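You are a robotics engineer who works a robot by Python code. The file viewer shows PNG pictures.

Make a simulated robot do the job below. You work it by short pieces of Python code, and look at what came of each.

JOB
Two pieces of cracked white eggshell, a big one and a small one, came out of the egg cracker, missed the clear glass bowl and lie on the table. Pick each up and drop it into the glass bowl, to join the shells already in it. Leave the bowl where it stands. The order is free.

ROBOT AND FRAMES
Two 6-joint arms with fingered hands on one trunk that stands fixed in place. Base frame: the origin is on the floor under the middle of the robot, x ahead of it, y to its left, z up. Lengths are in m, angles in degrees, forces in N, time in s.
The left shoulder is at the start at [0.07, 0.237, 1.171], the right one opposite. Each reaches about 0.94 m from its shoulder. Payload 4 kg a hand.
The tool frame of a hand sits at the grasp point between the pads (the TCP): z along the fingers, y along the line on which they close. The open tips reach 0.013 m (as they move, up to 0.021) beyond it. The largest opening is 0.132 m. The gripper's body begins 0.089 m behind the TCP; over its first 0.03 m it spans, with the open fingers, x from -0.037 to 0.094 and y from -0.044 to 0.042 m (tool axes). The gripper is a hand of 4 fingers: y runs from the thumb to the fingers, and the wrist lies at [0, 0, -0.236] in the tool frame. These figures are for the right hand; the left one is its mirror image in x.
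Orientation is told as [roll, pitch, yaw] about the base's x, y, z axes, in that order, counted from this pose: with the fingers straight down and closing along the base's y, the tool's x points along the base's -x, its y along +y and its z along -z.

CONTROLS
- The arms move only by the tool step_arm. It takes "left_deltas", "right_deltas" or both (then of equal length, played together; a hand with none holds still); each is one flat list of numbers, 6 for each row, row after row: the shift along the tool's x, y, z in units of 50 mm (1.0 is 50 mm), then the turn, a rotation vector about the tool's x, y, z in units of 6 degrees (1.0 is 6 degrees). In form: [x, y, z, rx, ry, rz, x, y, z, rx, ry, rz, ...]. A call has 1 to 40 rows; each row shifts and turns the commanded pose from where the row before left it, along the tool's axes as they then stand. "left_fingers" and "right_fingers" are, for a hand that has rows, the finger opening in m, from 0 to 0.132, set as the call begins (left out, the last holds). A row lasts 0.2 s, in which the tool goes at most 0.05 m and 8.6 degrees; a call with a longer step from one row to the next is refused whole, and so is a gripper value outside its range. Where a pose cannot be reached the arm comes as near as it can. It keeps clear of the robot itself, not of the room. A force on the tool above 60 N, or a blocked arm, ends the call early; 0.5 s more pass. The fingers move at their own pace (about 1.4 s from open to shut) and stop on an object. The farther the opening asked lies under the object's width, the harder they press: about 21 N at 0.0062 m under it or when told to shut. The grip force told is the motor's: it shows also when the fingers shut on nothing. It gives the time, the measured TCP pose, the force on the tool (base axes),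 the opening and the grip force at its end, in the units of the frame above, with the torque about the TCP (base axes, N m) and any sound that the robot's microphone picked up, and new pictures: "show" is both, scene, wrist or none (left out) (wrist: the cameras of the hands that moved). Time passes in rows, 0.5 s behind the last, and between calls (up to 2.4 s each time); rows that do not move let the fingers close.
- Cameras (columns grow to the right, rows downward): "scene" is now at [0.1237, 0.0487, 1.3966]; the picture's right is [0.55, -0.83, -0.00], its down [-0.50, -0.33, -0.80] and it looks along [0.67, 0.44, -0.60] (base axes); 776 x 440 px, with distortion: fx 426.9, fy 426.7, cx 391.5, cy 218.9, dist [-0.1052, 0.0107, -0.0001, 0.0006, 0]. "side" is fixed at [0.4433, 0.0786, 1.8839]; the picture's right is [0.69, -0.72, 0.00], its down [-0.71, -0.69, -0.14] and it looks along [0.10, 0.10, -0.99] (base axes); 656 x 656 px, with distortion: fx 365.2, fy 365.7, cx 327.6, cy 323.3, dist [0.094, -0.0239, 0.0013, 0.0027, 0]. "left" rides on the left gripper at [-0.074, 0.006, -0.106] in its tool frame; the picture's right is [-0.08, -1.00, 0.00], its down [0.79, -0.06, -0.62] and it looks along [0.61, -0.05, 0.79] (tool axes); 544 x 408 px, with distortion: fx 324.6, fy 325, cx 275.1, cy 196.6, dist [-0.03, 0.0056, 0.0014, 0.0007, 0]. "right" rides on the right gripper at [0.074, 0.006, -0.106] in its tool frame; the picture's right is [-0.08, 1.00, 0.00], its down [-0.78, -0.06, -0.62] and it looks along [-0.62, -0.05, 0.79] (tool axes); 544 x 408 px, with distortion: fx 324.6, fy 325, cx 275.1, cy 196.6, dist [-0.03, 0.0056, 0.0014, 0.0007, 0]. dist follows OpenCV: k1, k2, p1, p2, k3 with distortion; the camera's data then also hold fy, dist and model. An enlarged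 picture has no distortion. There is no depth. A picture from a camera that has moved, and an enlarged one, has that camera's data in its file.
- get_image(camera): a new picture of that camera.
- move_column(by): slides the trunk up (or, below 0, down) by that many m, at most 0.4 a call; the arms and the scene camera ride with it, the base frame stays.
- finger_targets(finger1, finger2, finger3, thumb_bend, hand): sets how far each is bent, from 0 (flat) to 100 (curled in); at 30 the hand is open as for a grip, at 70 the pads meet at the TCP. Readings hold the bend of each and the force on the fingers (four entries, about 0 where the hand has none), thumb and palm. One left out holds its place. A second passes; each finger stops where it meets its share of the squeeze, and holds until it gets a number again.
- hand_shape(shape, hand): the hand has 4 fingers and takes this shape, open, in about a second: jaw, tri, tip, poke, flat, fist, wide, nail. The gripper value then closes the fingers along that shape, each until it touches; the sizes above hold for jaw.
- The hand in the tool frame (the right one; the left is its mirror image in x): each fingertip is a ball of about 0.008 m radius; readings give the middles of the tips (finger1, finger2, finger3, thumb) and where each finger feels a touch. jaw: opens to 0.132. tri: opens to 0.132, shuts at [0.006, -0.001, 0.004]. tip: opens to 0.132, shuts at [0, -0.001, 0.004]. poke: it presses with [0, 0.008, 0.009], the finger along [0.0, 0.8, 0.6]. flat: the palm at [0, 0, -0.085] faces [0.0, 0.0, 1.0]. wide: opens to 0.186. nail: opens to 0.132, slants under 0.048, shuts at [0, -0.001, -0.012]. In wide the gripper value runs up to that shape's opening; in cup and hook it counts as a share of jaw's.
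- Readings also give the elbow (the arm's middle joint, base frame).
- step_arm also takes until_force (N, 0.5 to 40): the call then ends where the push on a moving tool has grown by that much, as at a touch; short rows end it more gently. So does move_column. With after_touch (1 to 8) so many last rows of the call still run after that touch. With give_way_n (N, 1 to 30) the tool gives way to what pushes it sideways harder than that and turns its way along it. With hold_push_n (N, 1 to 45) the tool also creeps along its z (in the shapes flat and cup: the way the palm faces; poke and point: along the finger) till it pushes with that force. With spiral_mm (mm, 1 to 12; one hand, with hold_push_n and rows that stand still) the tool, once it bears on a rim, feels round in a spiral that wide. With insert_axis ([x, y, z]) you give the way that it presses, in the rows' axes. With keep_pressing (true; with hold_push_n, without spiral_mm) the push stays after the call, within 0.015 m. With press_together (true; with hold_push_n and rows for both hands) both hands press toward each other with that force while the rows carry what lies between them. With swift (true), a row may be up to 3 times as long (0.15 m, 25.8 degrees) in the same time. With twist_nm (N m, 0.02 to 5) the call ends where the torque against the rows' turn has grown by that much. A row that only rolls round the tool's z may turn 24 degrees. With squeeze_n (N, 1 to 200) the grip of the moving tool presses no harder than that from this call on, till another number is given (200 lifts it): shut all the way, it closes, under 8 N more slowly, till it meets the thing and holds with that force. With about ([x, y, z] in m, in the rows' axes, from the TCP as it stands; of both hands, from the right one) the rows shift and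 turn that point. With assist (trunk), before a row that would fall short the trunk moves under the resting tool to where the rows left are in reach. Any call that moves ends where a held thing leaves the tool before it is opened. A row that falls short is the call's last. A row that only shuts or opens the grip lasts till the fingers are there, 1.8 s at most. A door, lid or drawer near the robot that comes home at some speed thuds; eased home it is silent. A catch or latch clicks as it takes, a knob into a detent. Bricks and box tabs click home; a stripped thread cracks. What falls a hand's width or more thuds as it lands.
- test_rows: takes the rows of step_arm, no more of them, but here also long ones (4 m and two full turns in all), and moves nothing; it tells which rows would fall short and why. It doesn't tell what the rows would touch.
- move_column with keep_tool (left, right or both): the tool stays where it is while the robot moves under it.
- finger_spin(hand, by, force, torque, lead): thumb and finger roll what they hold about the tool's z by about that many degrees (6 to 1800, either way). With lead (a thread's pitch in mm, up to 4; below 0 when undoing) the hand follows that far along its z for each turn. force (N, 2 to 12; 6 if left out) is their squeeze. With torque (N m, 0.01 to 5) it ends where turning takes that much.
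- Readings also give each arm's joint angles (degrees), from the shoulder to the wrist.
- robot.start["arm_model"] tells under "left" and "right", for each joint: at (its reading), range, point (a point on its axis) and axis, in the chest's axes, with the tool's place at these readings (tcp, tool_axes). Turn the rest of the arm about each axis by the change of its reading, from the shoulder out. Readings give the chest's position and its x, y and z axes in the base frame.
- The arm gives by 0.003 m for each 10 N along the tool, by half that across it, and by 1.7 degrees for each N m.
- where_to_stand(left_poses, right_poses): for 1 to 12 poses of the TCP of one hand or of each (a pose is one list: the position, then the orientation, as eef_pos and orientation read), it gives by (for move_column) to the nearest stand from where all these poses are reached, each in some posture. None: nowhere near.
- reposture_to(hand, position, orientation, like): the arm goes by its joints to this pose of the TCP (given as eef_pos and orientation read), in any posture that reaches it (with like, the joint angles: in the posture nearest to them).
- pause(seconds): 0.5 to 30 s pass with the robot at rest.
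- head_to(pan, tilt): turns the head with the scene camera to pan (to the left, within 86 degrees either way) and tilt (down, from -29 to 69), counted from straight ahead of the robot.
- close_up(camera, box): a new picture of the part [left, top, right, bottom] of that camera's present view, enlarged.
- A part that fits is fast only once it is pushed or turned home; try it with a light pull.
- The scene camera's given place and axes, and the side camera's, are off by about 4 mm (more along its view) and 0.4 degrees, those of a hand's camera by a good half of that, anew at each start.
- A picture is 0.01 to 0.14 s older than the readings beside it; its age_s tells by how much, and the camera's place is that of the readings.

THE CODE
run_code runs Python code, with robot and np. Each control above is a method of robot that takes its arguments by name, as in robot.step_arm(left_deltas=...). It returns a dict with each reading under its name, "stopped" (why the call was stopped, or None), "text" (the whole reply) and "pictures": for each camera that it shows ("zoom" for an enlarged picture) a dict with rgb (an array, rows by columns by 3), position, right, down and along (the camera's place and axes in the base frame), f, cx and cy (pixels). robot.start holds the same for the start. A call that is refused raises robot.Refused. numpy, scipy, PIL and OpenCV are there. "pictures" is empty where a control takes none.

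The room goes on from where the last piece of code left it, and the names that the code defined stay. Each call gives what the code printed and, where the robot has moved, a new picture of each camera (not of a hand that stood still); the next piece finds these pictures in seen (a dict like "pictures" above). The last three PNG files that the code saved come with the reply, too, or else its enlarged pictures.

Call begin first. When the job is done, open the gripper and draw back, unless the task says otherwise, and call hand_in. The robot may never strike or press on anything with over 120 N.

Request:
begin()

```text
The code runs in /workdir/runs/start0.
clock: 0.0
left_eef_pos: [0.0963, 0.3055, 0.2519]
left_orientation: [5.7, 4.4, -91.4]
left_ft_force: [-0.1, -0.2, -1.4]
left_wrist_torque: [0.02, -0.03, -0.01]
left_width: 0.132
left_grasp_force: 0.0
left_shape: jaw
left_bend: [30.0, 30.0, 30.0, 30.0]
left_finger forces: [0.1, 0.1, 0.1, 0.0, 0.1, 0.0]
left_fingertips: [[-0.0227, 0.0738, 0.0045], [-0.0001, 0.0736, 0.0043], [0.023, 0.0731, 0.0056], [-0.0004, -0.0748, 0.0038]]
left_joint angles: [-17.2, 4.6, 0.0, 35.5, 0.0, -12.6, 0.0]
left_elbow: [-0.0048, 0.2649, 0.8207]
right_eef_pos: [0.3304, -0.3308, 1.1119]
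right_orientation: [0.1, 0.0, -0.1]
right_ft_force: [0.8, -0.6, -0.8]
right_wrist_torque: [0.0, 0.01, 0.03]
right_width: 0.1318
right_grasp_force: 0.0
right_shape: jaw
right_bend: [30.0, 30.0, 30.0, 30.0]
right_finger forces: [0.1, 0.0, 0.0, 0.1, 0.0, 0.1]
right_fingertips: [[0.0231, 0.0743, 0.0058], [-0.0005, 0.0744, 0.0053], [-0.0239, 0.0738, 0.0051], [0.0003, -0.0752, 0.0042]]
right_joint angles: [14.8, 137.8, 0.0, 134.5, 136.7, -71.3, -60.3]
right_elbow: [0.0321, -0.4767, 1.436]
trunk travel left (down, up): [-0.654, 0.286]
chest position: [-0.0001, -0.0001, 1.1707]
chest axes: [[1.0, 0.0, -0.0002], [0.0, 1.0, 0.0], [0.0002, 0.0, 1.0]]
head pan, tilt: [33.5, 36.6]
at 0 s; pictures: scene, right, left, side
```

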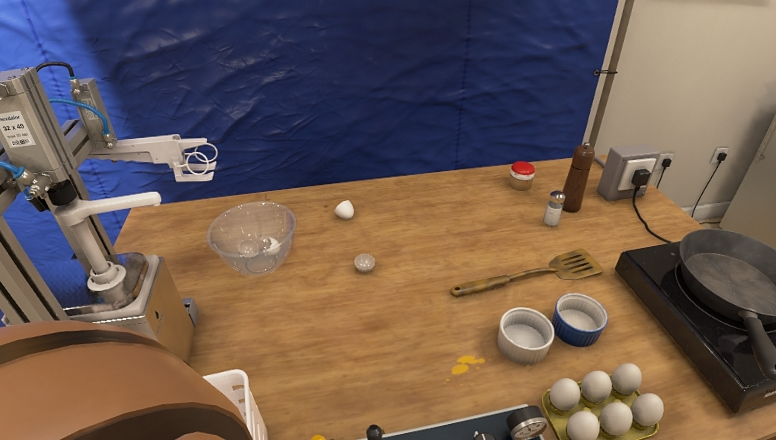

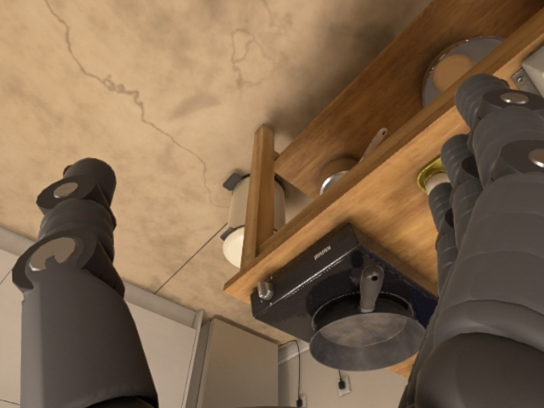

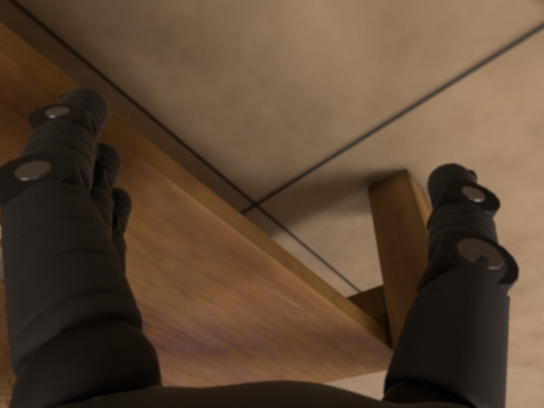

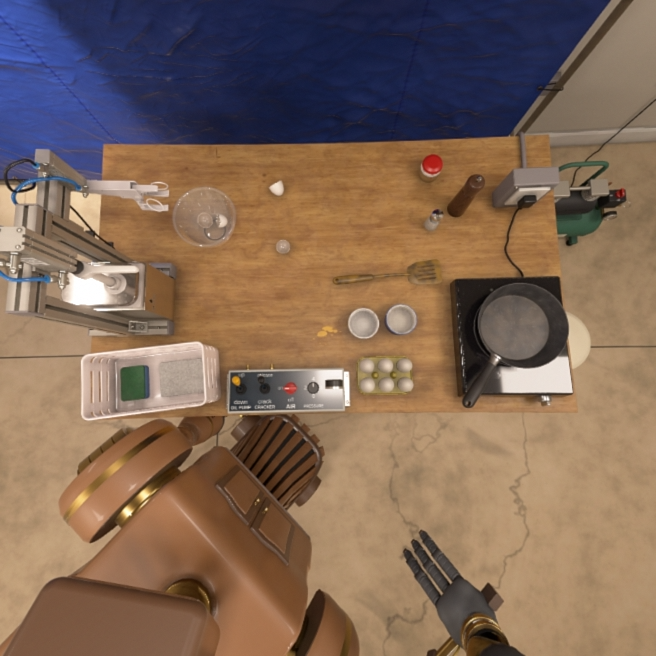

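```python
s=robot.start
print(s.keys())
for k,v in s['pictures'].items():
    print(k,{a:(b if a!='rgb' else b.shape) for a,b in v.items()})
print(s['arm_model'])
r1=robot.close_up(camera='scene',box=[190,170,400,290])
r2=robot.close_up(camera='side',box=[160,150,320,280])
print(r1['text'])
```

```text
dict_keys(['stopped', 'text', 'clock', 'left_eef_pos', 'left_orientation', 'left_ft_force', 'left_wrist_torque', 'left_width', 'left_grasp_force', 'left_shape', 'left_bend', 'left_finger forces', 'left_fingertips', 'left_joint angles', 'left_elbow', 'right_eef_pos', 'right_orientation', 'right_ft_force', 'right_wrist_torque', 'right_width', 'right_grasp_force', 'right_shape', 'right_bend', 'right_finger forces', 'right_fingertips', 'right_joint angles', 'right_elbow', 'trunk travel left (down, up)', 'chest position', 'chest axes', 'head pan, tilt', 'pictures', 'arm_model'])
scene {'position': array([0.1237, 0.0487, 1.3966]), 'right': array([ 5.522e-01, -8.337e-01, -1.000e-04]), 'down': array([-0.4968, -0.3289, -0.8032]), 'along': array([ 0.6696,  0.4435, -0.5958]), 'f': 426.9, 'cx': 391.5, 'cy': 218.9, 'fy': 426.7, 'dist': array([-1.052e-01,  1.070e-02, -1.000e-04,  6.000e-04,  0.000e+00]), 'model': 'radial', 'age_s': 0.02, 'rgb': (440, 776, 3)}
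right {'position': array([ 0.2578, -0.3263,  1.2179]), 'right': array([7.910e-02, 9.968e-01, 8.000e-04]), 'down': array([ 0.7836, -0.0627,  0.618 ]), 'along': array([ 0.6161, -0.0482, -0.7862]), 'f': 324.6, 'cx': 275.1, 'cy': 196.6, 'fy': 325.0, 'dist': array([-0.03  ,  0.0056,  0.0014,  0.0007,  0.    ]), 'model': 'radial', 'age_s': 0.04, 'rgb': (408, 544, 3)}
left {'position': array([0.0892, 0.2256, 0.352 ]), 'right': array([-0.9937, -0.0464, -0.1021]), 'down': array([-0.103 ,  0.7384,  0.6665]), 'along': array([ 0.0446,  0.6728, -0.7385]), 'f': 324.6, 'cx': 275.1, 'cy': 196.6, 'fy': 325.0, 'dist': array([-0.03  ,  0.0056,  0.0014,  0.0007,  0.    ]), 'model': 'radial', 'age_s': 0.032, 'rgb': (408, 544, 3)}
side {'position': array([0.4433, 0.0786, 1.8839]), 'right': array([ 0.6946, -0.7194,  0.    ]), 'down': array([-0.7125, -0.6879, -0.1384]), 'along': array([ 0.0996,  0.0961, -0.9904]), 'f': 365.2, 'cx': 327.6, 'cy': 323.3, 'fy': 365.7, 'dist': array([ 0.094 , -0.0239,  0.0013,  0.0027,  0.    ]), 'model': 'radial', 'age_s': 0.037, 'rgb': (656, 656, 3)}
{'left': {'at': [-17.19, 4.58, 0.0, 35.52, 0.0, -12.61, 0.0], 'range': [[-66.0, 170.0], [-23.0, 147.0], [0.0, 0.0], [2.0, 144.0], [-164.0, 164.0], [-115.0, 115.0], [-172.0, 172.0]], 'point': [[0.0698, 0.1638, 0.0002], [0.0698, 0.2367, 0.0002], [0.0381, 0.2453, -0.1022], [-0.0058, 0.2654, -0.3503], [-0.001, 0.2739, -0.4636], [0.0723, 0.289, -0.6835], [0.0778, 0.2931, -0.7381]], 'axis': [[0.0, -1.0, 0.0], [0.9554, 0.0, -0.2954], [0.0, 0.0, 0.0], [-0.0236, -0.9968, -0.0763], [-0.3155, -0.065, 0.9467], [-0.0236, -0.9968, -0.0763], [-0.1009, -0.0736, 0.9922]], 'slides': [False, False, False, False, False, False, False], 'tcp': [0.0961, 0.3064, -0.918], 'tool_axes': [[0.0236, 0.9968, 0.0763], [0.9946, -0.0312, 0.0988], [0.1009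, 0.0736, -0.9922]]}, 'right': {'at': [14.77, 137.82, 0.0, 134.47, 136.75, -71.27, -60.26], 'range': [[-66.0, 170.0], [-23.0, 147.0], [0.0, 0.0], [2.0, 144.0], [-164.0, 164.0], [-115.0, 115.0], [-172.0, 172.0]], 'point': [[0.0698, -0.1637, 0.0003], [0.0698, -0.2367, 0.0003], [0.0495, -0.3089, 0.0773], [0.0323, -0.4774, 0.265], [0.1392, -0.4409, 0.2516], [0.3302, -0.3316, 0.1773], [0.3303, -0.3316, 0.1223]], 'axis': [[0.0, -1.0, 0.0], [-0.9669, 0.0, -0.2551], [0.0, 0.0, 0.0], [-0.1713, 0.741, 0.6493], [0.8224, 0.4704, -0.32], [0.4965, -0.868, -0.0001], [0.0011, 0.0007, -1.0]], 'slides': [False, False, False, False, False, False, False], 'tcp': [0.3304, -0.3315, -0.059], 'tool_axes': [[-1.0, -0.0005, -0.0011], [-0.0005, 1.0, 0.0007], [0.0011, 0.0007, -1.0]]}}
3.59 times; it has an f, cx and cy of its own
at 0 s; pictures: 002_zoom.png, 003_zoom.png
```

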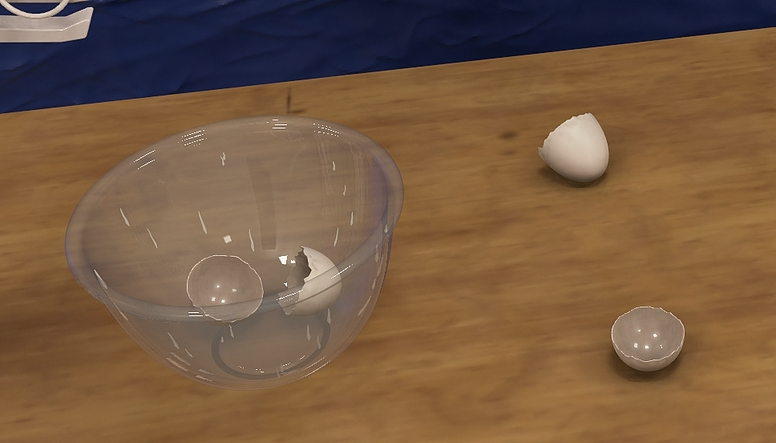

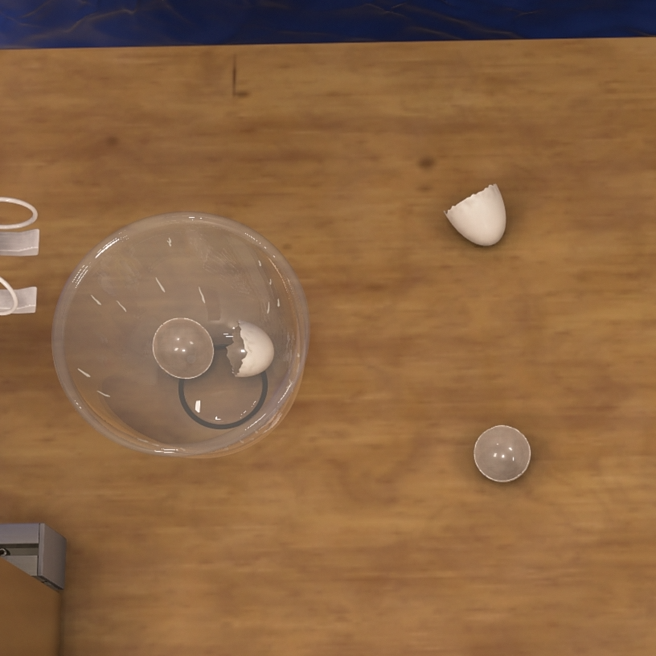

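```python
import cv2
from scipy.spatial.transform import Rotation as Rot
from PIL import Image, ImageDraw
def ray(p,u,v):
    fy=p.get('fy',p['f'])
    if 'dist' in p and p['dist'] is not None and np.any(p['dist']):
        K=np.array([[p['f'],0,p['cx']],[0,fy,p['cy']],[0,0,1.]])
        x,y=cv2.undistortPoints(np.array([[[u,v]]],float),K,np.array(p['dist'],float))[0,0]
    else:
        x,y=(u-p['cx'])/p['f'],(v-p['cy'])/fy
    d=x*np.array(p['right'])+y*np.array(p['down'])+np.array(p['along'])
    return np.array(p['position']),d/np.linalg.norm(d)
def tri(*rs):
    A=np.zeros((3,3));b=np.zeros(3)
    for o,d in rs:
        M=np.eye(3)-np.outer(d,d);A+=M;b+=M@o
    x=np.linalg.solve(A,b)
    return x,[float(np.linalg.norm(np.cross(x-o,d))) for o,d in rs]
def onz(r,z):
    o,d=r;return o+d*(z-o[2])/d[2]
def proj(p,X):
    X=np.atleast_2d(X)-p['position']
    c=np.stack([X@p['right'],X@p['down'],X@p['along']],1)
    K=np.array([[p['f'],0,p['cx']],[0,p.get('fy',p['f']),p['cy']],[0,0,1.]])
    d=np.array(p['dist'],float) if p.get('dist') is not None else np.zeros(5)
    return cv2.projectPoints(c,np.zeros(3),np.zeros(3),K,d)[0][:,0]
z1=r1['pictures']['zoom'];z2=r2['pictures']['zoom']
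print({a:b for a,b in z1.items() if a!='rgb'})
np.set_printoptions(precision=4,suppress=True)
print('small rim c',tri(ray(z1,648,334),ray(z2,502,453)))
print('big',tri(ray(z1,577,148),ray(z2,480,214)))
print('knot',tri(ray(z1,507,134),ray(z2,427,162)))
print('mark',tri(ray(z1,290,110),ray(z2,238,93)))
print('bowl rim',tri(ray(z1,236,215),ray(z2,180,334)))
print('bowl base',tri(ray(z1,271,345),ray(z2,223,388)))
sc=s['pictures']['scene'];sd=s['pictures']['side']
print('yolk',tri(ray(sc,461,369),ray(sd,323,333)))
print('redlid',tri(ray(sc,522,167),ray(sd,432,163)))
print('corner',tri(ray(sc,134,204),ray(sd,103,144)))
```

```text
{'position': array([0.1237, 0.0487, 1.3966]), 'right': array([ 5.522e-01, -8.337e-01, -1.000e-04]), 'down': array([-0.4968, -0.3289, -0.8032]), 'along': array([ 0.6696,  0.4435, -0.5958]), 'f': 1530.8, 'cx': 744.3, 'cy': 180.1, 'age_s': 0.02}
small rim c (array([0.6245, 0.4433, 0.8177]), [0.0014157677987315697, 0.0014157677987313435])
big (array([0.7438, 0.5872, 0.8178]), [0.0026268253039897125, 0.0026268253039897645])
knot (array([0.7508, 0.6553, 0.7987]), [0.0026276237750764856, 0.00262762377507639])
mark (array([0.6894, 0.8   , 0.7991]), [0.0028852964770456242, 0.002885296477045566])
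bowl rim (array([0.5188, 0.6398, 0.8862]), [0.0012015307378482824, 0.00120153073784848])
bowl base (array([0.5194, 0.6388, 0.7909]), [0.0009461571010622633, 0.0009461571010620168])
yolk (array([0.5218, 0.1754, 0.7943]), [0.0015836472185087826, 0.0015836472185088283])
redlid (array([1.1033, 0.2917, 0.8565]), [0.0028819360914780867, 0.002881936091477971])
corner (array([0.4721, 1.0547, 0.8157]), [0.0009997901498404365, 0.000999790149840409])
at 0 s; pictures: none, as the robot has not moved
```

```python
for n,uv,z in [('c1',(103,144),.798),('c2',(549,134),.798),('c3',(577,412),.798),('front',(230,414),.798),('front',(350,413),.798),('left',(91,335),.798),('basket FL',(81,421),.88),('basket FR',(220,402),.88),('basket BR',(214,343),.88),('basket BL',(81,354),.88),('panel FL',(229,411),.86),('panel BR',(345,369),.86)]:
    print(n,onz(ray(sd,*uv),z))
print('cracker tip',tri(ray(sc,216,147),ray(sd,167,186)))
print('cracker tip2',tri(ray(sc,214,176),ray(sd,167,208)))
print('basket BR',tri(ray(sc,243,371),ray(sd,214,345)))
print('cracker base',tri(ray(sc,163,256),ray(sd,146,263)))
print('cracker top',tri(ray(sc,30,69),ray(sd,5,230)))
print('cracker top2',tri(ray(sc,88,80),ray(sd,43,152)))
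print(proj(sd,[s['left_eef_pos'],s['left_elbow'],[0.07,0.237,1.171],s['right_eef_pos']]))
a=robot.close_up(camera='side',box=[0,130,260,430])
b=robot.close_up(camera='side',box=[0,330,330,656])
```

```text
c1 [0.4719 1.0719 0.798 ]
c2 [1.4476 0.1037 0.798 ]
c3 [ 0.8554 -0.4876  0.798 ]
front [0.1688 0.2036 0.798 ]
front [ 0.4097 -0.0435  0.798 ]
left [0.0506 0.6553 0.798 ]
basket FL [-0.0815  0.4588  0.88  ]
basket FR [0.1926 0.2358 0.88  ]
basket BR [0.2893 0.362  0.88  ]
basket BL [0.0296 0.5914 0.88  ]
panel FL [0.188  0.2041 0.86  ]
panel BR [0.4878 0.0544 0.86  ]
cracker tip (array([0.4956, 0.6494, 1.0718]), [0.0023684264983206676, 0.002368426498320489])
cracker tip2 (array([0.4621, 0.6294, 1.0389]), [0.001230980263949248, 0.0012309802639494044])
basket BR (array([0.283 , 0.3562, 0.9342]), [0.016430747404172025, 0.016430747404171973])
cracker base (array([0.3265, 0.6047, 0.9723]), [3.828458118158028e-06, 3.828458118121244e-06])
cracker top (array([0.2583, 0.6141, 1.2848]), [0.010332478291010314, 0.010332478291010094])
cracker top2 (array([0.3726, 0.7576, 1.2106]), [0.0007421222600560709, 0.0007421222600559544])
[[234.8481 396.2645]
 [165.5876 446.9085]
 [121.8888 464.911 ]
 [443.7285 574.7565]]
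at 0 s; pictures: 004_zoom.png, 005_zoom.png
```

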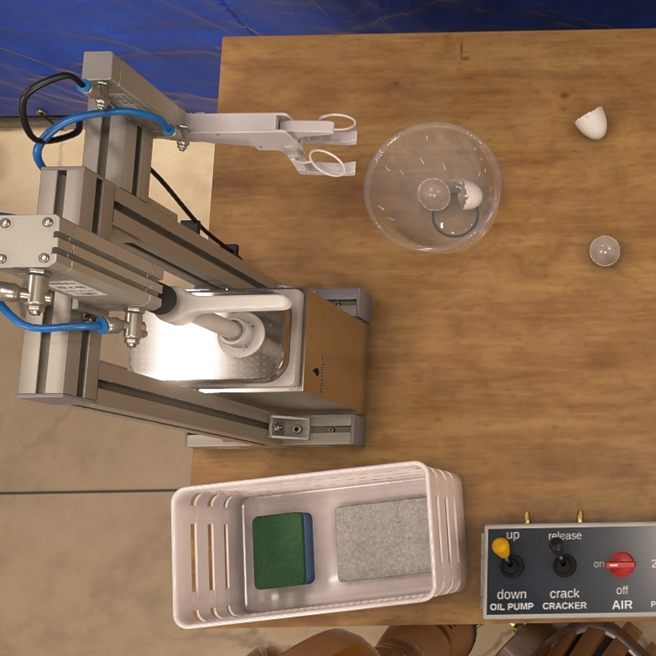

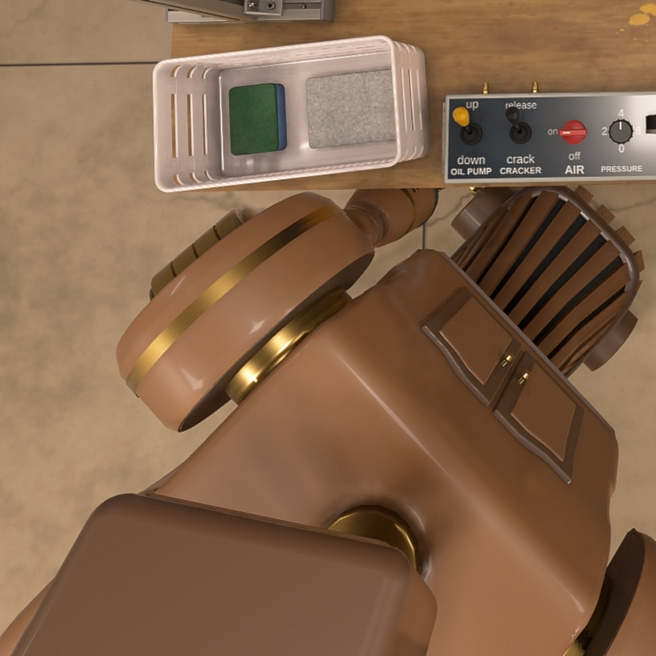

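```python
h1=robot.head_to(pan=86,tilt=60)
Image.fromarray(h1['pictures']['scene']['rgb']).save('h1.png')
h2=robot.head_to(pan=58,tilt=32)
Image.fromarray(h2['pictures']['scene']['rgb']).save('h2.png')
print(h2['text'])
```

```text
clock: 2.9
left_eef_pos: [0.0963, 0.3055, 0.2519]
left_orientation: [5.7, 4.4, -91.4]
left_ft_force: [0.8, 0.4, -0.6]
left_wrist_torque: [-0.02, 0.01, -0.01]
left_width: 0.132
left_grasp_force: 0.2
left_shape: jaw
left_bend: [30.0, 30.0, 30.0, 30.0]
left_finger forces: [0.0, 0.0, 0.0, 0.0, 0.0, 0.1]
left_fingertips: [[-0.0227, 0.0738, 0.0045], [-0.0001, 0.0736, 0.0043], [0.023, 0.0731, 0.0056], [-0.0004, -0.0748, 0.0038]]
left_joint angles: [-17.2, 4.6, 0.0, 35.5, 0.0, -12.6, 0.0]
left_elbow: [-0.0048, 0.2649, 0.8207]
right_eef_pos: [0.3305, -0.3308, 1.1119]
right_orientation: [0.1, 0.0, -0.1]
right_ft_force: [0.2, -1.5, -0.7]
right_wrist_torque: [-0.02, 0.02, 0.04]
right_width: 0.1318
right_grasp_force: 0.1
right_shape: jaw
right_bend: [30.0, 30.0, 30.0, 30.0]
right_finger forces: [0.0, 0.0, 0.1, 0.0, 0.0, 0.0]
right_fingertips: [[0.0231, 0.0743, 0.0058], [-0.0005, 0.0744, 0.0053], [-0.0239, 0.0738, 0.0051], [0.0003, -0.0752, 0.0042]]
right_joint angles: [14.8, 137.8, 0.0, 134.5, 136.7, -71.3, -60.3]
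right_elbow: [0.0321, -0.4767, 1.436]
trunk travel left (down, up): [-0.654, 0.286]
chest position: [-0.0001, -0.0002, 1.1707]
chest axes: [[1.0, 0.0, -0.0002], [0.0, 1.0, 0.0], [0.0002, 0.0, 1.0]]
head pan, tilt: [58.0, 32.0]
at 3 s; pictures: scene, side, h1.png, h2.png
```

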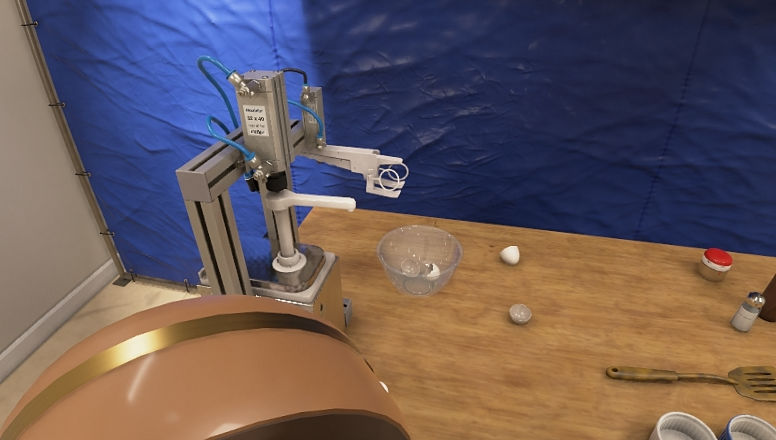

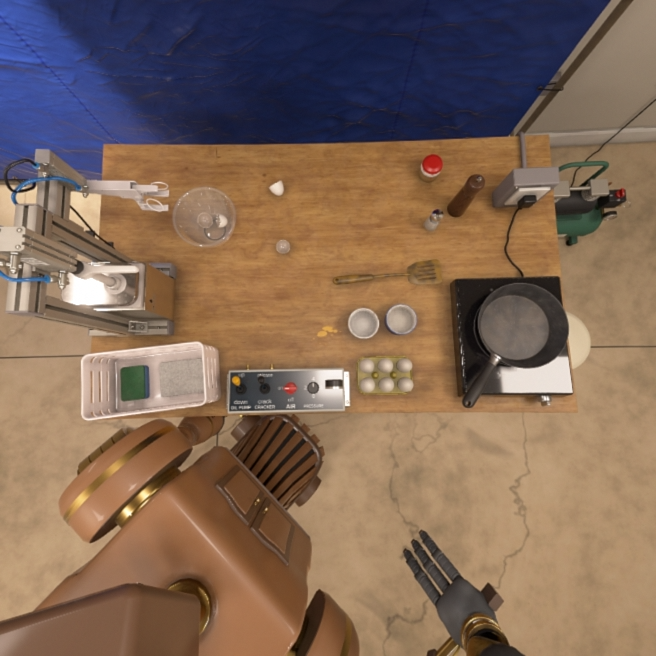

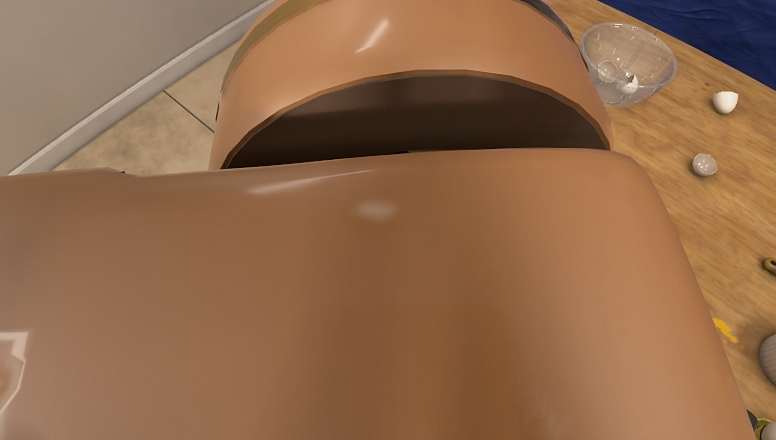

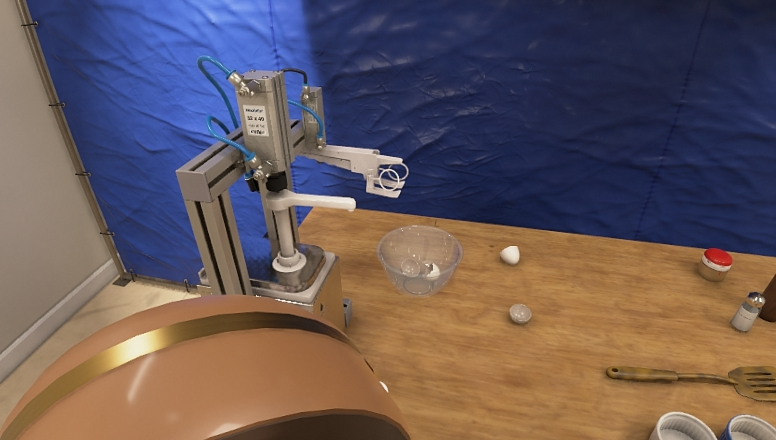

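```python
c1=robot.close_up(camera='scene',box=[260,110,540,300])['pictures']['zoom']
c2=robot.close_up(camera='side',box=[70,160,250,340])['pictures']['zoom']
AM=s['arm_model']['left']
def fk(q,hand='left',chest=np.array([0,0,1.1707])):
    am=s['arm_model'][hand]
    R=np.eye(3);t=np.zeros(3);pts=[]
    for i in range(7):
        p=np.array(am['point'][i]);a=np.array(am['axis'][i])
        pts.append(R@p+t+chest)
        if np.linalg.norm(a)<.5: continue
        Ri=Rot.from_rotvec(a/np.linalg.norm(a)*np.radians(q[i]-am['at'][i])).as_matrix()
        t=R@(p-Ri@p)+t;R=R@Ri
    T=R@np.array(am['tool_axes']).T
    return R@np.array(am['tcp'])+t+chest,T,np.array(pts)
R0=np.diag([-1.,1,-1])
def o2R(o): return Rot.from_euler('xyz',o,degrees=True).as_matrix()@R0
def R2o(R): return Rot.from_matrix(R@R0).as_euler('xyz',degrees=True)
p,T,pts=fk(s['left_joint angles']);print(p,R2o(T),pts)
print(o2R(s['left_orientation']),T)
```

```text
[0.0958 0.3067 0.2527] [  5.6674   4.3962 -91.3654] [[ 0.0698  0.1638  1.1709]
 [ 0.0698  0.2367  1.1709]
 [ 0.0381  0.2453  1.0685]
 [-0.0059  0.2655  0.8204]
 [-0.0011  0.2741  0.7071]
 [ 0.0721  0.2892  0.4872]
 [ 0.0776  0.2934  0.4326]]
[[ 0.0244  0.9946  0.1012]
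 [ 0.9968 -0.0319  0.0739]
 [ 0.0767  0.099  -0.9921]] [[ 0.0237  0.9946  0.1006]
 [ 0.9968 -0.0313  0.0739]
 [ 0.0766  0.0984 -0.9922]]
at 3 s; pictures: 009_zoom.png, 010_zoom.png
```

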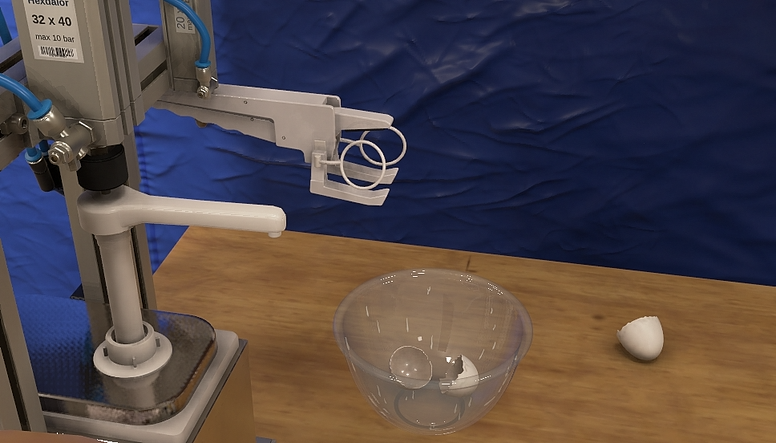

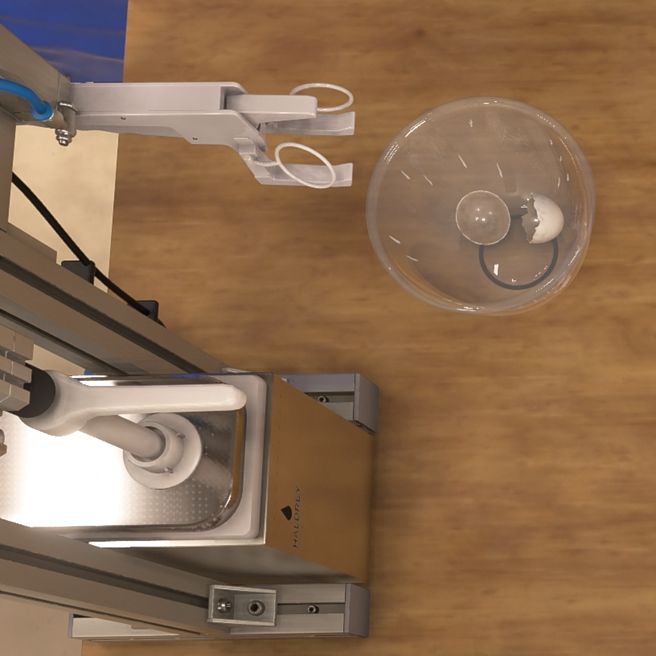

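```python
eu=np.array([0.716,-0.698,0]);ev=np.array([0.698,0.716,0])
B=np.array([0.519,0.639,0.0])
def tb(x): return np.array([(x-B)@eu,(x-B)@ev,x[2]])
for n,a,b in [('fork near',(389,190),(353,186)),('fork far',(398,168),(354,113)),('ring near',(365,164),(305,165)),('ring far',(383,145),(321,97)),('blade',(392,120),(317,105)),('spout',(285,217),(246,397)),('box',(247,341),(272,376)),('bowl',(434,325),(482,206)),('big',(641,338),None)]:
    if b is None: continue
    x,e=tri(ray(c1,*a),ray(c2,*b));print(n,x,np.round(e,4),tb(x))
from scipy.optimize import least_squares
lo=np.array([r[0] for r in AM['range']]);hi=np.array([r[1] for r in AM['range']])
idx=[0,1,3,4,5,6]
def ik(p,R,q0,chest):
    def f(x):
        q=np.zeros(7);q[idx]=x
        P,T,_=fk(q,chest=chest)
        return np.r_[(P-p)*5,Rot.from_matrix(T@R.T).as_rotvec()]
    r=least_squares(f,np.clip(np.array(q0)[idx],lo[idx]+.01,hi[idx]-.01),bounds=(lo[idx],hi[idx]))
    q=np.zeros(7);q[idx]=r.x
    return q,np.linalg.norm(r.fun)
ch=np.array([0,0,1.1707])
q=s['left_joint angles']
Rd=o2R([0,0,-90])
for p in [(0.05,0.3,0.26),(0,0.3,0.27),(-0.05,0.3,0.28),(-0.1,0.3,0.3),(-0.1,0.3,0.4),(-0.1,0.3,0.5),(-0.1,0.3,0.55),(-0.05,0.3,0.6),(0,0.3,0.65),(0.05,0.3,0.7),(0.1,0.3,0.72),(0.15,0.3,0.75),(0.25,0.3,0.8),(0.35,0.3,0.8)]:
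    q,e=ik(np.array(p),Rd,q,ch);print(p,q.round(1),round(e,3),fk(q)[2][3])
```

```text
fork near [0.4568 0.6152 1.055 ] [0.0029 0.0029] [-0.0279 -0.0605  1.055 ]
fork far [0.4921 0.657  1.0462] [0.0022 0.0022] [-0.0318 -0.0058  1.0462]
ring near [0.4459 0.6346 1.0723] [0.0011 0.0011] [-0.0493 -0.0542  1.0723]
ring far [0.4839 0.6673 1.0647] [0.0019 0.0019] [-0.0449 -0.0042  1.0647]
blade [0.4765 0.6427 1.097 ] [0.0026 0.0026] [-0.033 -0.027  1.097]
spout [0.3238 0.5247 1.116 ] [0.0028 0.0028] [-0.06   -0.2181  1.116 ]
box [0.3258 0.6036 0.9742] [0.0014 0.0014] [-0.1137 -0.1602  0.9742]
bowl [0.5182 0.6348 0.8942] [0.0021 0.0021] [ 0.0024 -0.0036  0.8942]
(0.05, 0.3, 0.26) [-21.7   5.7   0.   40.9  15.8 -19.8 -12.8] 0.0 [-0.033   0.2724  0.828 ]
(0, 0.3, 0.27) [-27.9   5.8   0.   44.7  17.4 -17.4 -13.9] 0.0 [-0.0694  0.2732  0.8412]
(-0.05, 0.3, 0.28) [-33.    5.9   0.   46.2  20.9 -13.9 -17.1] 0.0 [-0.0982  0.2735  0.8549]
(-0.1, 0.3, 0.3) [-39.7   6.1   0.   50.5  23.9 -11.6 -19.6] 0.0 [-0.1338  0.2746  0.8768]
(-0.1, 0.3, 0.4) [-58.5   8.5   0.   83.4  10.5 -25.   -2.3] 0.0 [-0.216   0.2897  0.959 ]
(-0.1, 0.3, 0.5) [-66.   11.4   0.  103.4   7.8 -43.8   4.2] 0.192 [-0.2384  0.3073  0.9994]
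(-0.1, 0.3, 0.55) [-66.   12.4   0.  112.8   7.2 -60.3   6.4] 0.345 [-0.2372  0.3136  0.9999]
(-0.05, 0.3, 0.6) [-66.   15.3   0.  126.4   7.3 -74.   10.3] 0.332 [-0.2332  0.3311  1.0016]
(0, 0.3, 0.65) [-66.   20.1   0.  138.5   8.6 -83.2  15.7] 0.273 [-0.2249  0.3598  1.0054]
(0.05, 0.3, 0.7) [-66.   34.5   0.  144.   16.5 -81.7  27.8] 0.227 [-0.1873  0.4396  1.0221]
(0.1, 0.3, 0.72) [-66.   62.5   0.  144.   30.  -67.5  48.4] 0.232 [-0.0684  0.5547  1.0751]
(0.15, 0.3, 0.75) [-58.7  89.4   0.  144.   48.  -58.2  63.1] 0.265 [0.0829 0.595  1.1422]
(0.25, 0.3, 0.8) [-47.5 129.3   0.  144.   66.4 -37.3  80.5] 0.15 [0.2585 0.5138 1.3013]
(0.35, 0.3, 0.8) [-46.6 147.    0.  136.9  68.8 -22.4  87.5] 0.027 [0.3098 0.4318 1.3546]
at 3 s; pictures: none, as the robot has not moved
```

```python
st={'r':h2}
def cur():
    r=st['r'];return np.array(r['left_eef_pos']),o2R(r['left_orientation'])
def chest(): return np.array(st['r']['chest position'])
def rows_from(poses,start=None,ms=0.04,ma=7.0):
    p,R=start if start is not None else cur()
    rows=[];path=[]
    for P,T in poses:
        P=np.array(P,float)
        rv=Rot.from_matrix(R.T@T).as_rotvec()
        n=max(1,int(np.ceil(max(np.linalg.norm(P-p)/ms,np.degrees(np.linalg.norm(rv))/ma))))
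        dp=(P-p)/n
        for i in range(n):
            rows+=list(R.T@dp/0.05)+list(np.degrees(rv/n)/6)
            p=p+dp;R=R@Rot.from_rotvec(rv/n).as_matrix();path.append((p.copy(),R.copy()))
    return [float(x) for x in rows],path
def brief(r):
    st['r']=r
    print('stopped',r['stopped'],'t',r['clock'],'pos',r['left_eef_pos'],'ori',r['left_orientation'],'F',r['left_ft_force'],'w',r['left_width'],'g',r['left_grasp_force'])
    print('  q',r['left_joint angles'],'elbow',r['left_elbow'],'chest',r['chest position'],'ff',r['left_finger forces'])
    for l in r['text'].split('\n'):
        if any(k in l.lower() for k in ['sound','heard','short','touch','thud','crack']): print('  !',l)
def qpath(qs,n=8):
    out=[];q0=np.array(st['r']['left_joint angles'])
    for q1 in qs:
        q1=np.array(q1,float)
        for a in np.linspace(0,1,n+1)[1:]:
            P,T,_=fk(q0+(q1-q0)*a,chest=chest());out.append((P,T))
        q0=q1
    return out
print('leg',onz(ray(s['pictures']['left'],390,178),0))
ps=qpath([[-42,7,0,48,0,-22,0]],n=12)
rows,path=rows_from(ps)
print(len(rows)//6,path[-1][0])
t=robot.test_rows(left_deltas=rows);print(t['text'])
```

```text
leg [-0.0417  0.4913 -0.    ]
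12 [-0.2031  0.3368  0.318 ]
every row is in reach
left fingertips at the last pose, as now bent (base frame): [[-0.135, 0.311, 0.292], [-0.134, 0.334, 0.294], [-0.132, 0.357, 0.296], [-0.276, 0.342, 0.336]]
at 3 s; pictures: scene, side
```

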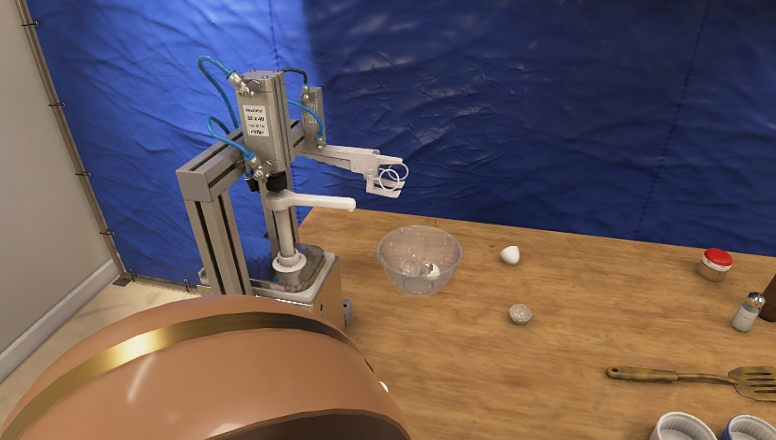

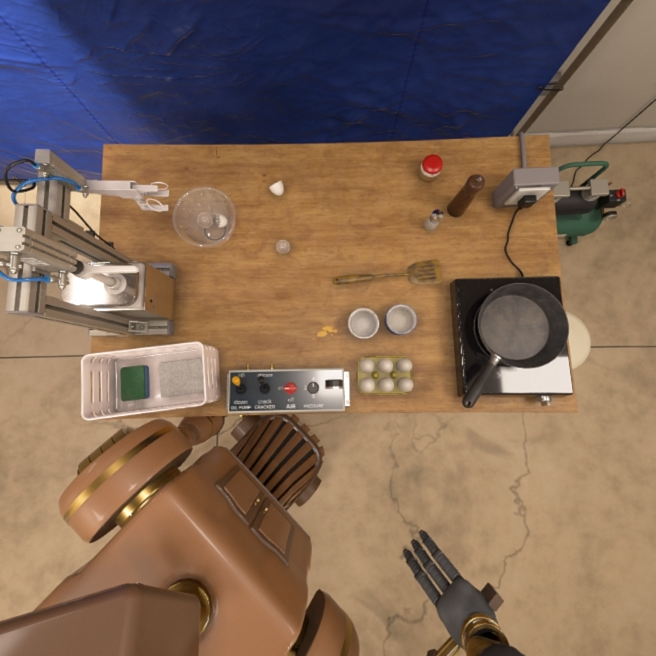

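```python
rows,path=rows_from(ps,ms=0.02)
r=robot.step_arm(left_deltas=rows,left_fingers=0.05);brief(r)
```

```text
stopped None t 8.2 pos [-0.2047, 0.3364, 0.3191] ori [-16.1, 5.3, -94.5] F [-0.6, 0.6, -0.8] w 0.0495 g 0.1
  q [-42.2, 7.0, 0.0, 48.2, 0.0, -22.0, 0.3] elbow [-0.1453, 0.2813, 0.8857] chest [-0.0002, -0.0001, 1.1707] ff [0.1, 0.1, 0.0, 0.0, 0.0, 0.0]
at 8 s; pictures: scene, left, side
```

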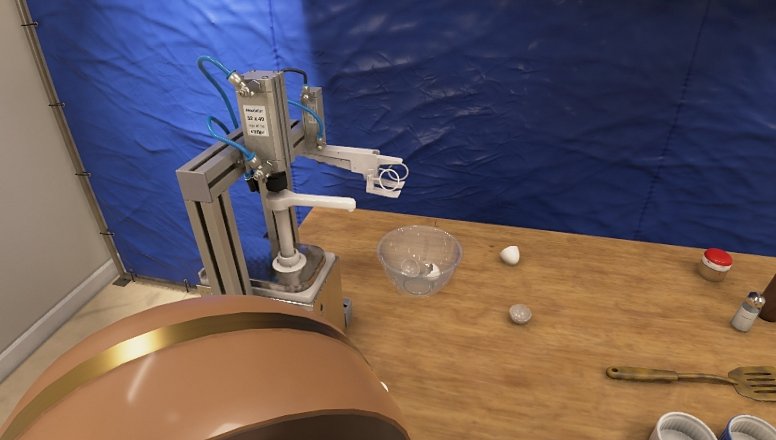

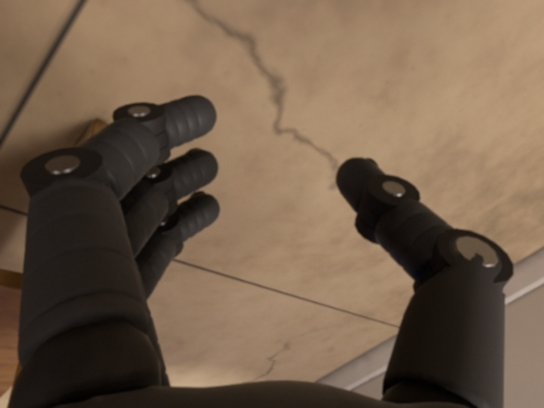

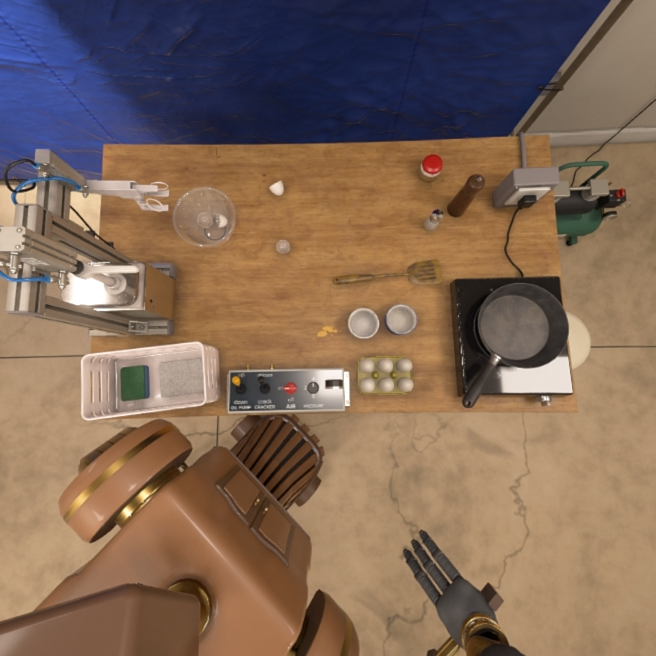

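```python
r=robot.move_column(by=0.27);brief(r)
qs=[[-62,8,0,85,0,-50,0],[-63,9,0,136,0,-75,0]]
ps=qpath(qs,n=8)
q0=np.array(r['left_joint angles'])
for q1 in qs:
    for a in (.25,.5,.75,1):
        P,T,pts=fk(q0+(np.array(q1)-q0)*a,chest=chest());print(P,'wrist',pts[5],'elbow',pts[3],'edge',round((0.37-P[0]-P[1])*.707,3),round((0.37-pts[5][0]-pts[5][1])*.707,3))
    q0=np.array(q1)
rows,path=rows_from(ps);print(len(rows)//6)
print(robot.test_rows(left_deltas=rows)['text'])
```

```text
stopped None t 12.1 pos [-0.2047, 0.3364, 0.588] ori [-16.1, 5.3, -94.5] F [-0.3, -0.2, 0.3] w 0.0495 g 0.0
  q [-42.5, 7.0, 0.0, 48.8, -0.2, -22.2, 0.4] elbow [-0.1487, 0.2807, 1.1544] chest [-0.001, 0.0008, 1.4378] ff [0.0, 0.0, 0.1, 0.1, 0.0, 0.1]
[-0.2133  0.3355  0.611 ] wrist [-0.1389  0.309   0.8337] elbow [-0.1715  0.2828  1.1742] edge 0.175 0.141
[-0.2206  0.3323  0.6392] wrist [-0.1356  0.3055  0.8581] elbow [-0.1929  0.2844  1.1957] edge 0.183 0.141
[-0.2262  0.328   0.6715] wrist [-0.1308  0.3011  0.8861] elbow [-0.2124  0.2859  1.2189] edge 0.19 0.141
[-0.2301  0.3228  0.7076] wrist [-0.1245  0.2959  0.9173] elbow [-0.2298  0.2875  1.2437] edge 0.196 0.14
[-0.1397  0.3122  0.7286] wrist [-0.0576  0.2868  0.9488] elbow [-0.2304  0.289   1.2451] edge 0.14 0.1
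[-0.0565  0.3005  0.7663] wrist [0.001  0.2771 0.9943] elbow [-0.2311  0.2906  1.2465] edge 0.089 0.065
[0.0162 0.2884 0.8185] wrist [0.0486 0.2675 1.0517] elbow [-0.2317  0.2921  1.248 ] edge 0.046 0.038
[0.0759 0.2765 0.8828] wrist [0.0828 0.2585 1.1184] elbow [-0.2323  0.2936  1.2494] edge 0.012 0.02
24
every row is in reach
left fingertips at the last pose, as now bent (base frame): [[0.107, 0.25, 0.874], [0.11, 0.273, 0.876], [0.113, 0.296, 0.877], [0.044, 0.282, 0.88]]
at 12 s; pictures: scene, right, left, side
```

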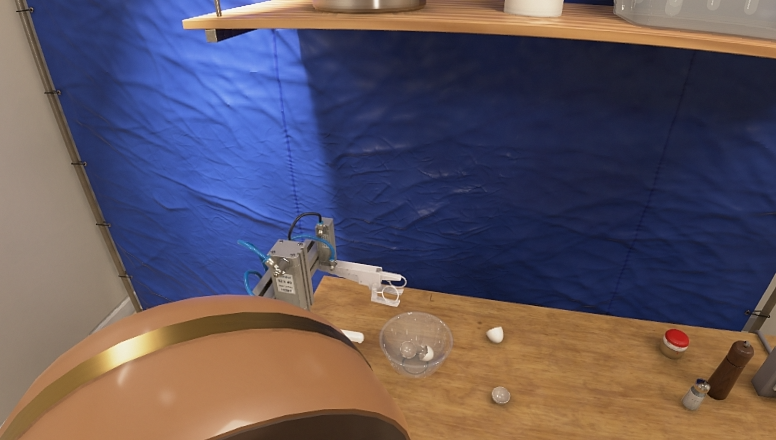

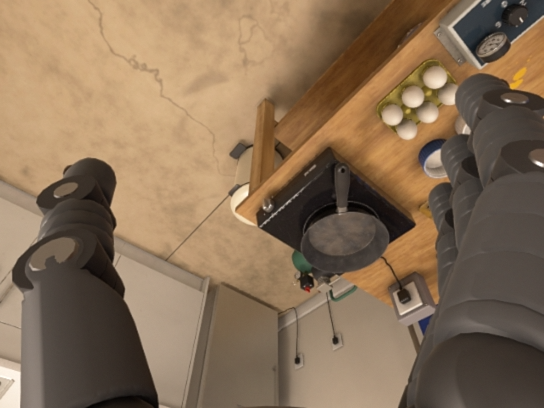

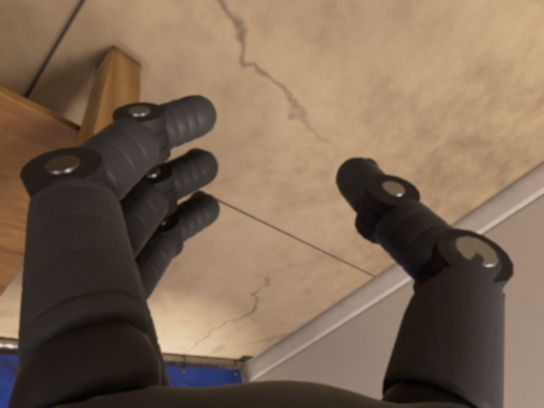

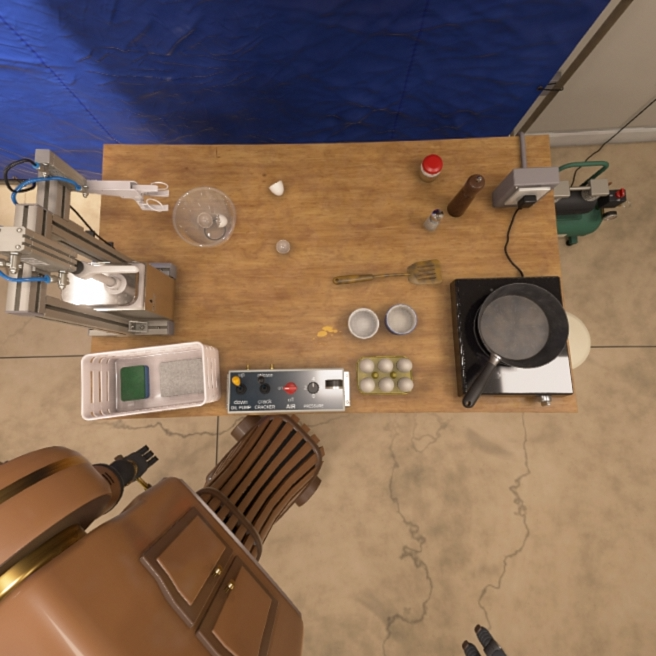

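```python
print('basket rim',tri(ray(sc,242,372),ray(sd,202,344)))
print('panel knob',tri(ray(sc,374,431),ray(sd,264,384)))
print('yellow',tri(ray(sc,318,438),ray(sd,235,380)))
for q in [[-64,9,0,110,0,-90,0],[-64,9,0,142,0,-112,0],[-55,9,0,142,0,-112,0],[-45,9,0,142,0,-112,0],[-35,9,0,142,0,-112,0],[-25,9,0,142,0,-112,0],[-35,9,0,142,0,-90,0],[-25,9,0,142,0,-90,0],[-15,9,0,142,0,-90,0],[-64,25,0,142,0,-112,0],[-50,25,0,142,0,-112,0],[-35,25,0,142,0,-112,0],[-20,25,0,142,0,-112,0]]:
    P,T,pts=fk(q,chest=chest());print(q,P,'wrist',pts[5],'elbow',pts[3],'edge',round((0.37-P[0]-P[1])*.707,3))
```

```text
basket rim (array([0.2734, 0.3686, 0.935 ]), [0.0022683065183739587, 0.002268306518373899])
panel knob (array([0.3095, 0.187 , 0.9257]), [0.007355980604840376, 0.007355980604840483])
yellow (array([0.267 , 0.2423, 0.9213]), [0.0005343969260798255, 0.0005343969260798881])
[-64, 9, 0, 110, 0, -90, 0] [-0.1741  0.3147  0.8256] wrist [-0.0125  0.2799  0.9944] elbow [-0.2355  0.2936  1.2547] edge 0.162
[-64, 9, 0, 142, 0, -112, 0] [-0.0405  0.2865  0.9569] wrist [0.0894 0.2545 1.1518] elbow [-0.2355  0.2936  1.2547] edge 0.088
[-55, 9, 0, 142, 0, -112, 0] [0.0361 0.2865 0.9457] wrist [0.1339 0.2545 1.1585] elbow [-0.2031  0.2936  1.2093] edge 0.034
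[-45, 9, 0, 142, 0, -112, 0] [0.1221 0.2865 0.9475] wrist [0.1814 0.2545 1.1741] elbow [-0.1593  0.2936  1.1656] edge -0.027
[-35, 9, 0, 142, 0, -112, 0] [0.2064 0.2865 0.9642] wrist [0.2255 0.2545 1.1976] elbow [-0.1085  0.2936  1.1301] edge -0.087
[-25, 9, 0, 142, 0, -112, 0] [0.2866 0.2865 0.9953] wrist [0.2649 0.2545 1.2285] elbow [-0.0523  0.2936  1.104 ] edge -0.144
[-35, 9, 0, 142, 0, -90, 0] [0.2957 0.2773 0.9731] wrist [0.2255 0.2545 1.1976] elbow [-0.1085  0.2936  1.1301] edge -0.143
[-25, 9, 0, 142, 0, -90, 0] [0.373  0.2773 1.0195] wrist [0.2649 0.2545 1.2285] elbow [-0.0523  0.2936  1.104 ] edge -0.198
[-15, 9, 0, 142, 0, -90, 0] [0.441  0.2773 1.0787] wrist [0.2983 0.2545 1.2657] elbow [0.0075 0.2936 1.088 ] edge -0.246
[-64, 25, 0, 142, 0, -112, 0] [-0.0176  0.3698  0.9681] wrist [0.0973 0.2833 1.1556] elbow [-0.2093  0.389   1.2675] edge 0.013
[-50, 25, 0, 142, 0, -112, 0] [0.0986 0.3698 0.9611] wrist [0.1647 0.2833 1.1709] elbow [-0.1598  0.389   1.2052] edge -0.07
[-35, 25, 0, 142, 0, -112, 0] [0.221  0.3698 0.9851] wrist [0.2306 0.2833 1.2049] elbow [-0.0918  0.389   1.154 ] edge -0.156
[-20, 25, 0, 142, 0, -112, 0] [0.3331 0.3698 1.04  ] wrist [0.2854 0.2833 1.2547] elbow [-0.0128  0.389   1.1221] edge -0.235
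at 12 s; pictures: none, as the robot has not moved
```

```python
hp=h2['pictures']['scene']
for n,a,b in [('frame top FR',(207,174),(37,311)),('frame top FL',(178,170),(7,310))]:
    x,e=tri(ray(hp,*a),ray(sd,*b));print(n,x,np.round(e,4),tb(x))
for n,uv,z in [('bask',(81,421),.935),('bask',(207,402),.935),('bask',(203,343),.935),('bask',(81,354),.935),('foot',(174,335),.83),('foot',(174,264),.83),('panel',(229,411),.88),('panel',(349,369),.88),('eggs',(358,357),.86),('eggs',(413,392),.86),('ram',(348,308),.85),('ram',(417,335),.85),('salt',(437,212),.9),('pepper',(477,181),.99),('spat',(334,280),.81)]:
    print(n,tb(onz(ray(sd,*uv),z)))
print('small',tb(np.array([0.6245,0.4433,0.8177])),'big',tb(np.array([0.7438,0.5872,0.8178])),'shoulder',tb(np.array([.07,.237,1.2])))
def tiltR(yaw,tilt,roll=0):
    # fingers lean by tilt toward heading yaw; camera on the far/top side; roll about the tool z
    return Rot.from_euler('z',yaw,degrees=True).as_matrix()@Rot.from_euler('y',-tilt,degrees=True).as_matrix()@R0@Rot.from_euler('z',roll,degrees=True).as_matrix()
for n,p,R,cz in [('small',(0.6245,0.4433,0.812),tiltR(20,0),1.28),('small',(0.6245,0.4433,0.812),tiltR(20,15),1.3),('big',(0.744,0.587,0.82),tiltR(67,35),1.2),('big',(0.744,0.587,0.82),tiltR(45,35),1.22),('big',(0.744,0.587,0.82),tiltR(30,35),1.25),('bowl',(0.535,0.625,0.89),tiltR(110,35),1.28),('bowl',(0.535,0.625,0.89),tiltR(90,35),1.28),('bowl',(0.535,0.625,0.89),tiltR(130,35),1.28)]:
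    ch=np.array([0,0,cz]);q,e=ik(np.array(p),R,[20,15,0,50,0,-60,-90],ch);print(n,q.round(1),round(e,3),'elbow',fk(q,chest=ch)[2][3],tb(fk(q,chest=ch)[2][3]))
```

```text
frame top FR [0.1523 0.5509 1.1929] [0.005 0.005] [-0.2011 -0.3191  1.1929]
frame top FL [0.1218 0.5861 1.1937] [0.0012 0.0012] [-0.2475 -0.3151  1.1937]
bask [-0.269  -0.5431  0.935 ]
bask [ 0.0313 -0.5118  0.935 ]
bask [ 0.0178 -0.3629  0.935 ]
bask [-0.2813 -0.38    0.935 ]
foot [-0.0995 -0.3271  0.83  ]
foot [-0.1046 -0.1175  0.83  ]
panel [ 0.0719 -0.5407  0.88  ]
panel [ 0.3956 -0.4409  0.88  ]
eggs [ 0.4232 -0.4083  0.86  ]
eggs [ 0.5686 -0.5072  0.86  ]
ram [ 0.4013 -0.2671  0.85  ]
ram [ 0.5927 -0.3506  0.85  ]
salt [ 0.6555 -0.0124  0.9   ]
pepper [0.7304 0.024  0.99  ]
spat [ 0.3648 -0.1731  0.81  ]
small [ 0.2121 -0.0665  0.8177] big [0.1971 0.1198 0.8178] shoulder [-0.0409 -0.6012  1.2   ]
small [  35.8   22.     0.    60.7 -162.2   98.2  -80.6] 0.0 elbow [0.2897 0.3707 1.029 ] [ 0.0231 -0.3521  1.029 ]
small [  23.2   23.1    0.    75.8 -162.2   85.5  -75.8] 0.0 elbow [0.2282 0.3776 1.0096] [-0.0257 -0.3901  1.0096]
big [  66.9   13.7    0.     2.   -51.6  -52.6 -172. ] 0.414 elbow [0.4024 0.3216 1.0927] [ 0.1381 -0.3087  1.0927]
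big [  60.2   15.8    0.     2.   -66.9  -32.2 -172. ] 0.568 elbow [0.3846 0.3342 1.0761] [ 0.1165 -0.312   1.0761]
big [  66.7   26.9    0.     2.  -164.    40.8  -92.8] 0.155 elbow [0.3757 0.3989 1.1527] [ 0.065  -0.2719  1.1527]
bowl [  27.    32.8    0.    74.8   -5.3 -106.1 -172. ] 0.124 elbow [0.2345 0.4309 1.0262] [-0.0585 -0.3475  1.0262]
bowl [   8.1   45.7    0.    95.3   12.3  -93.7 -172. ] 0.278 elbow [0.1361 0.4933 1.0369] [-0.1724 -0.3716  1.0369]
bowl [  40.8   29.2    0.    54.2  -12.2 -109.9 -165.3] 0.0 elbow [0.2978 0.4114 1.0637] [ 0.0005 -0.3174  1.0637]
at 12 s; pictures: none, as the robot has not moved
```

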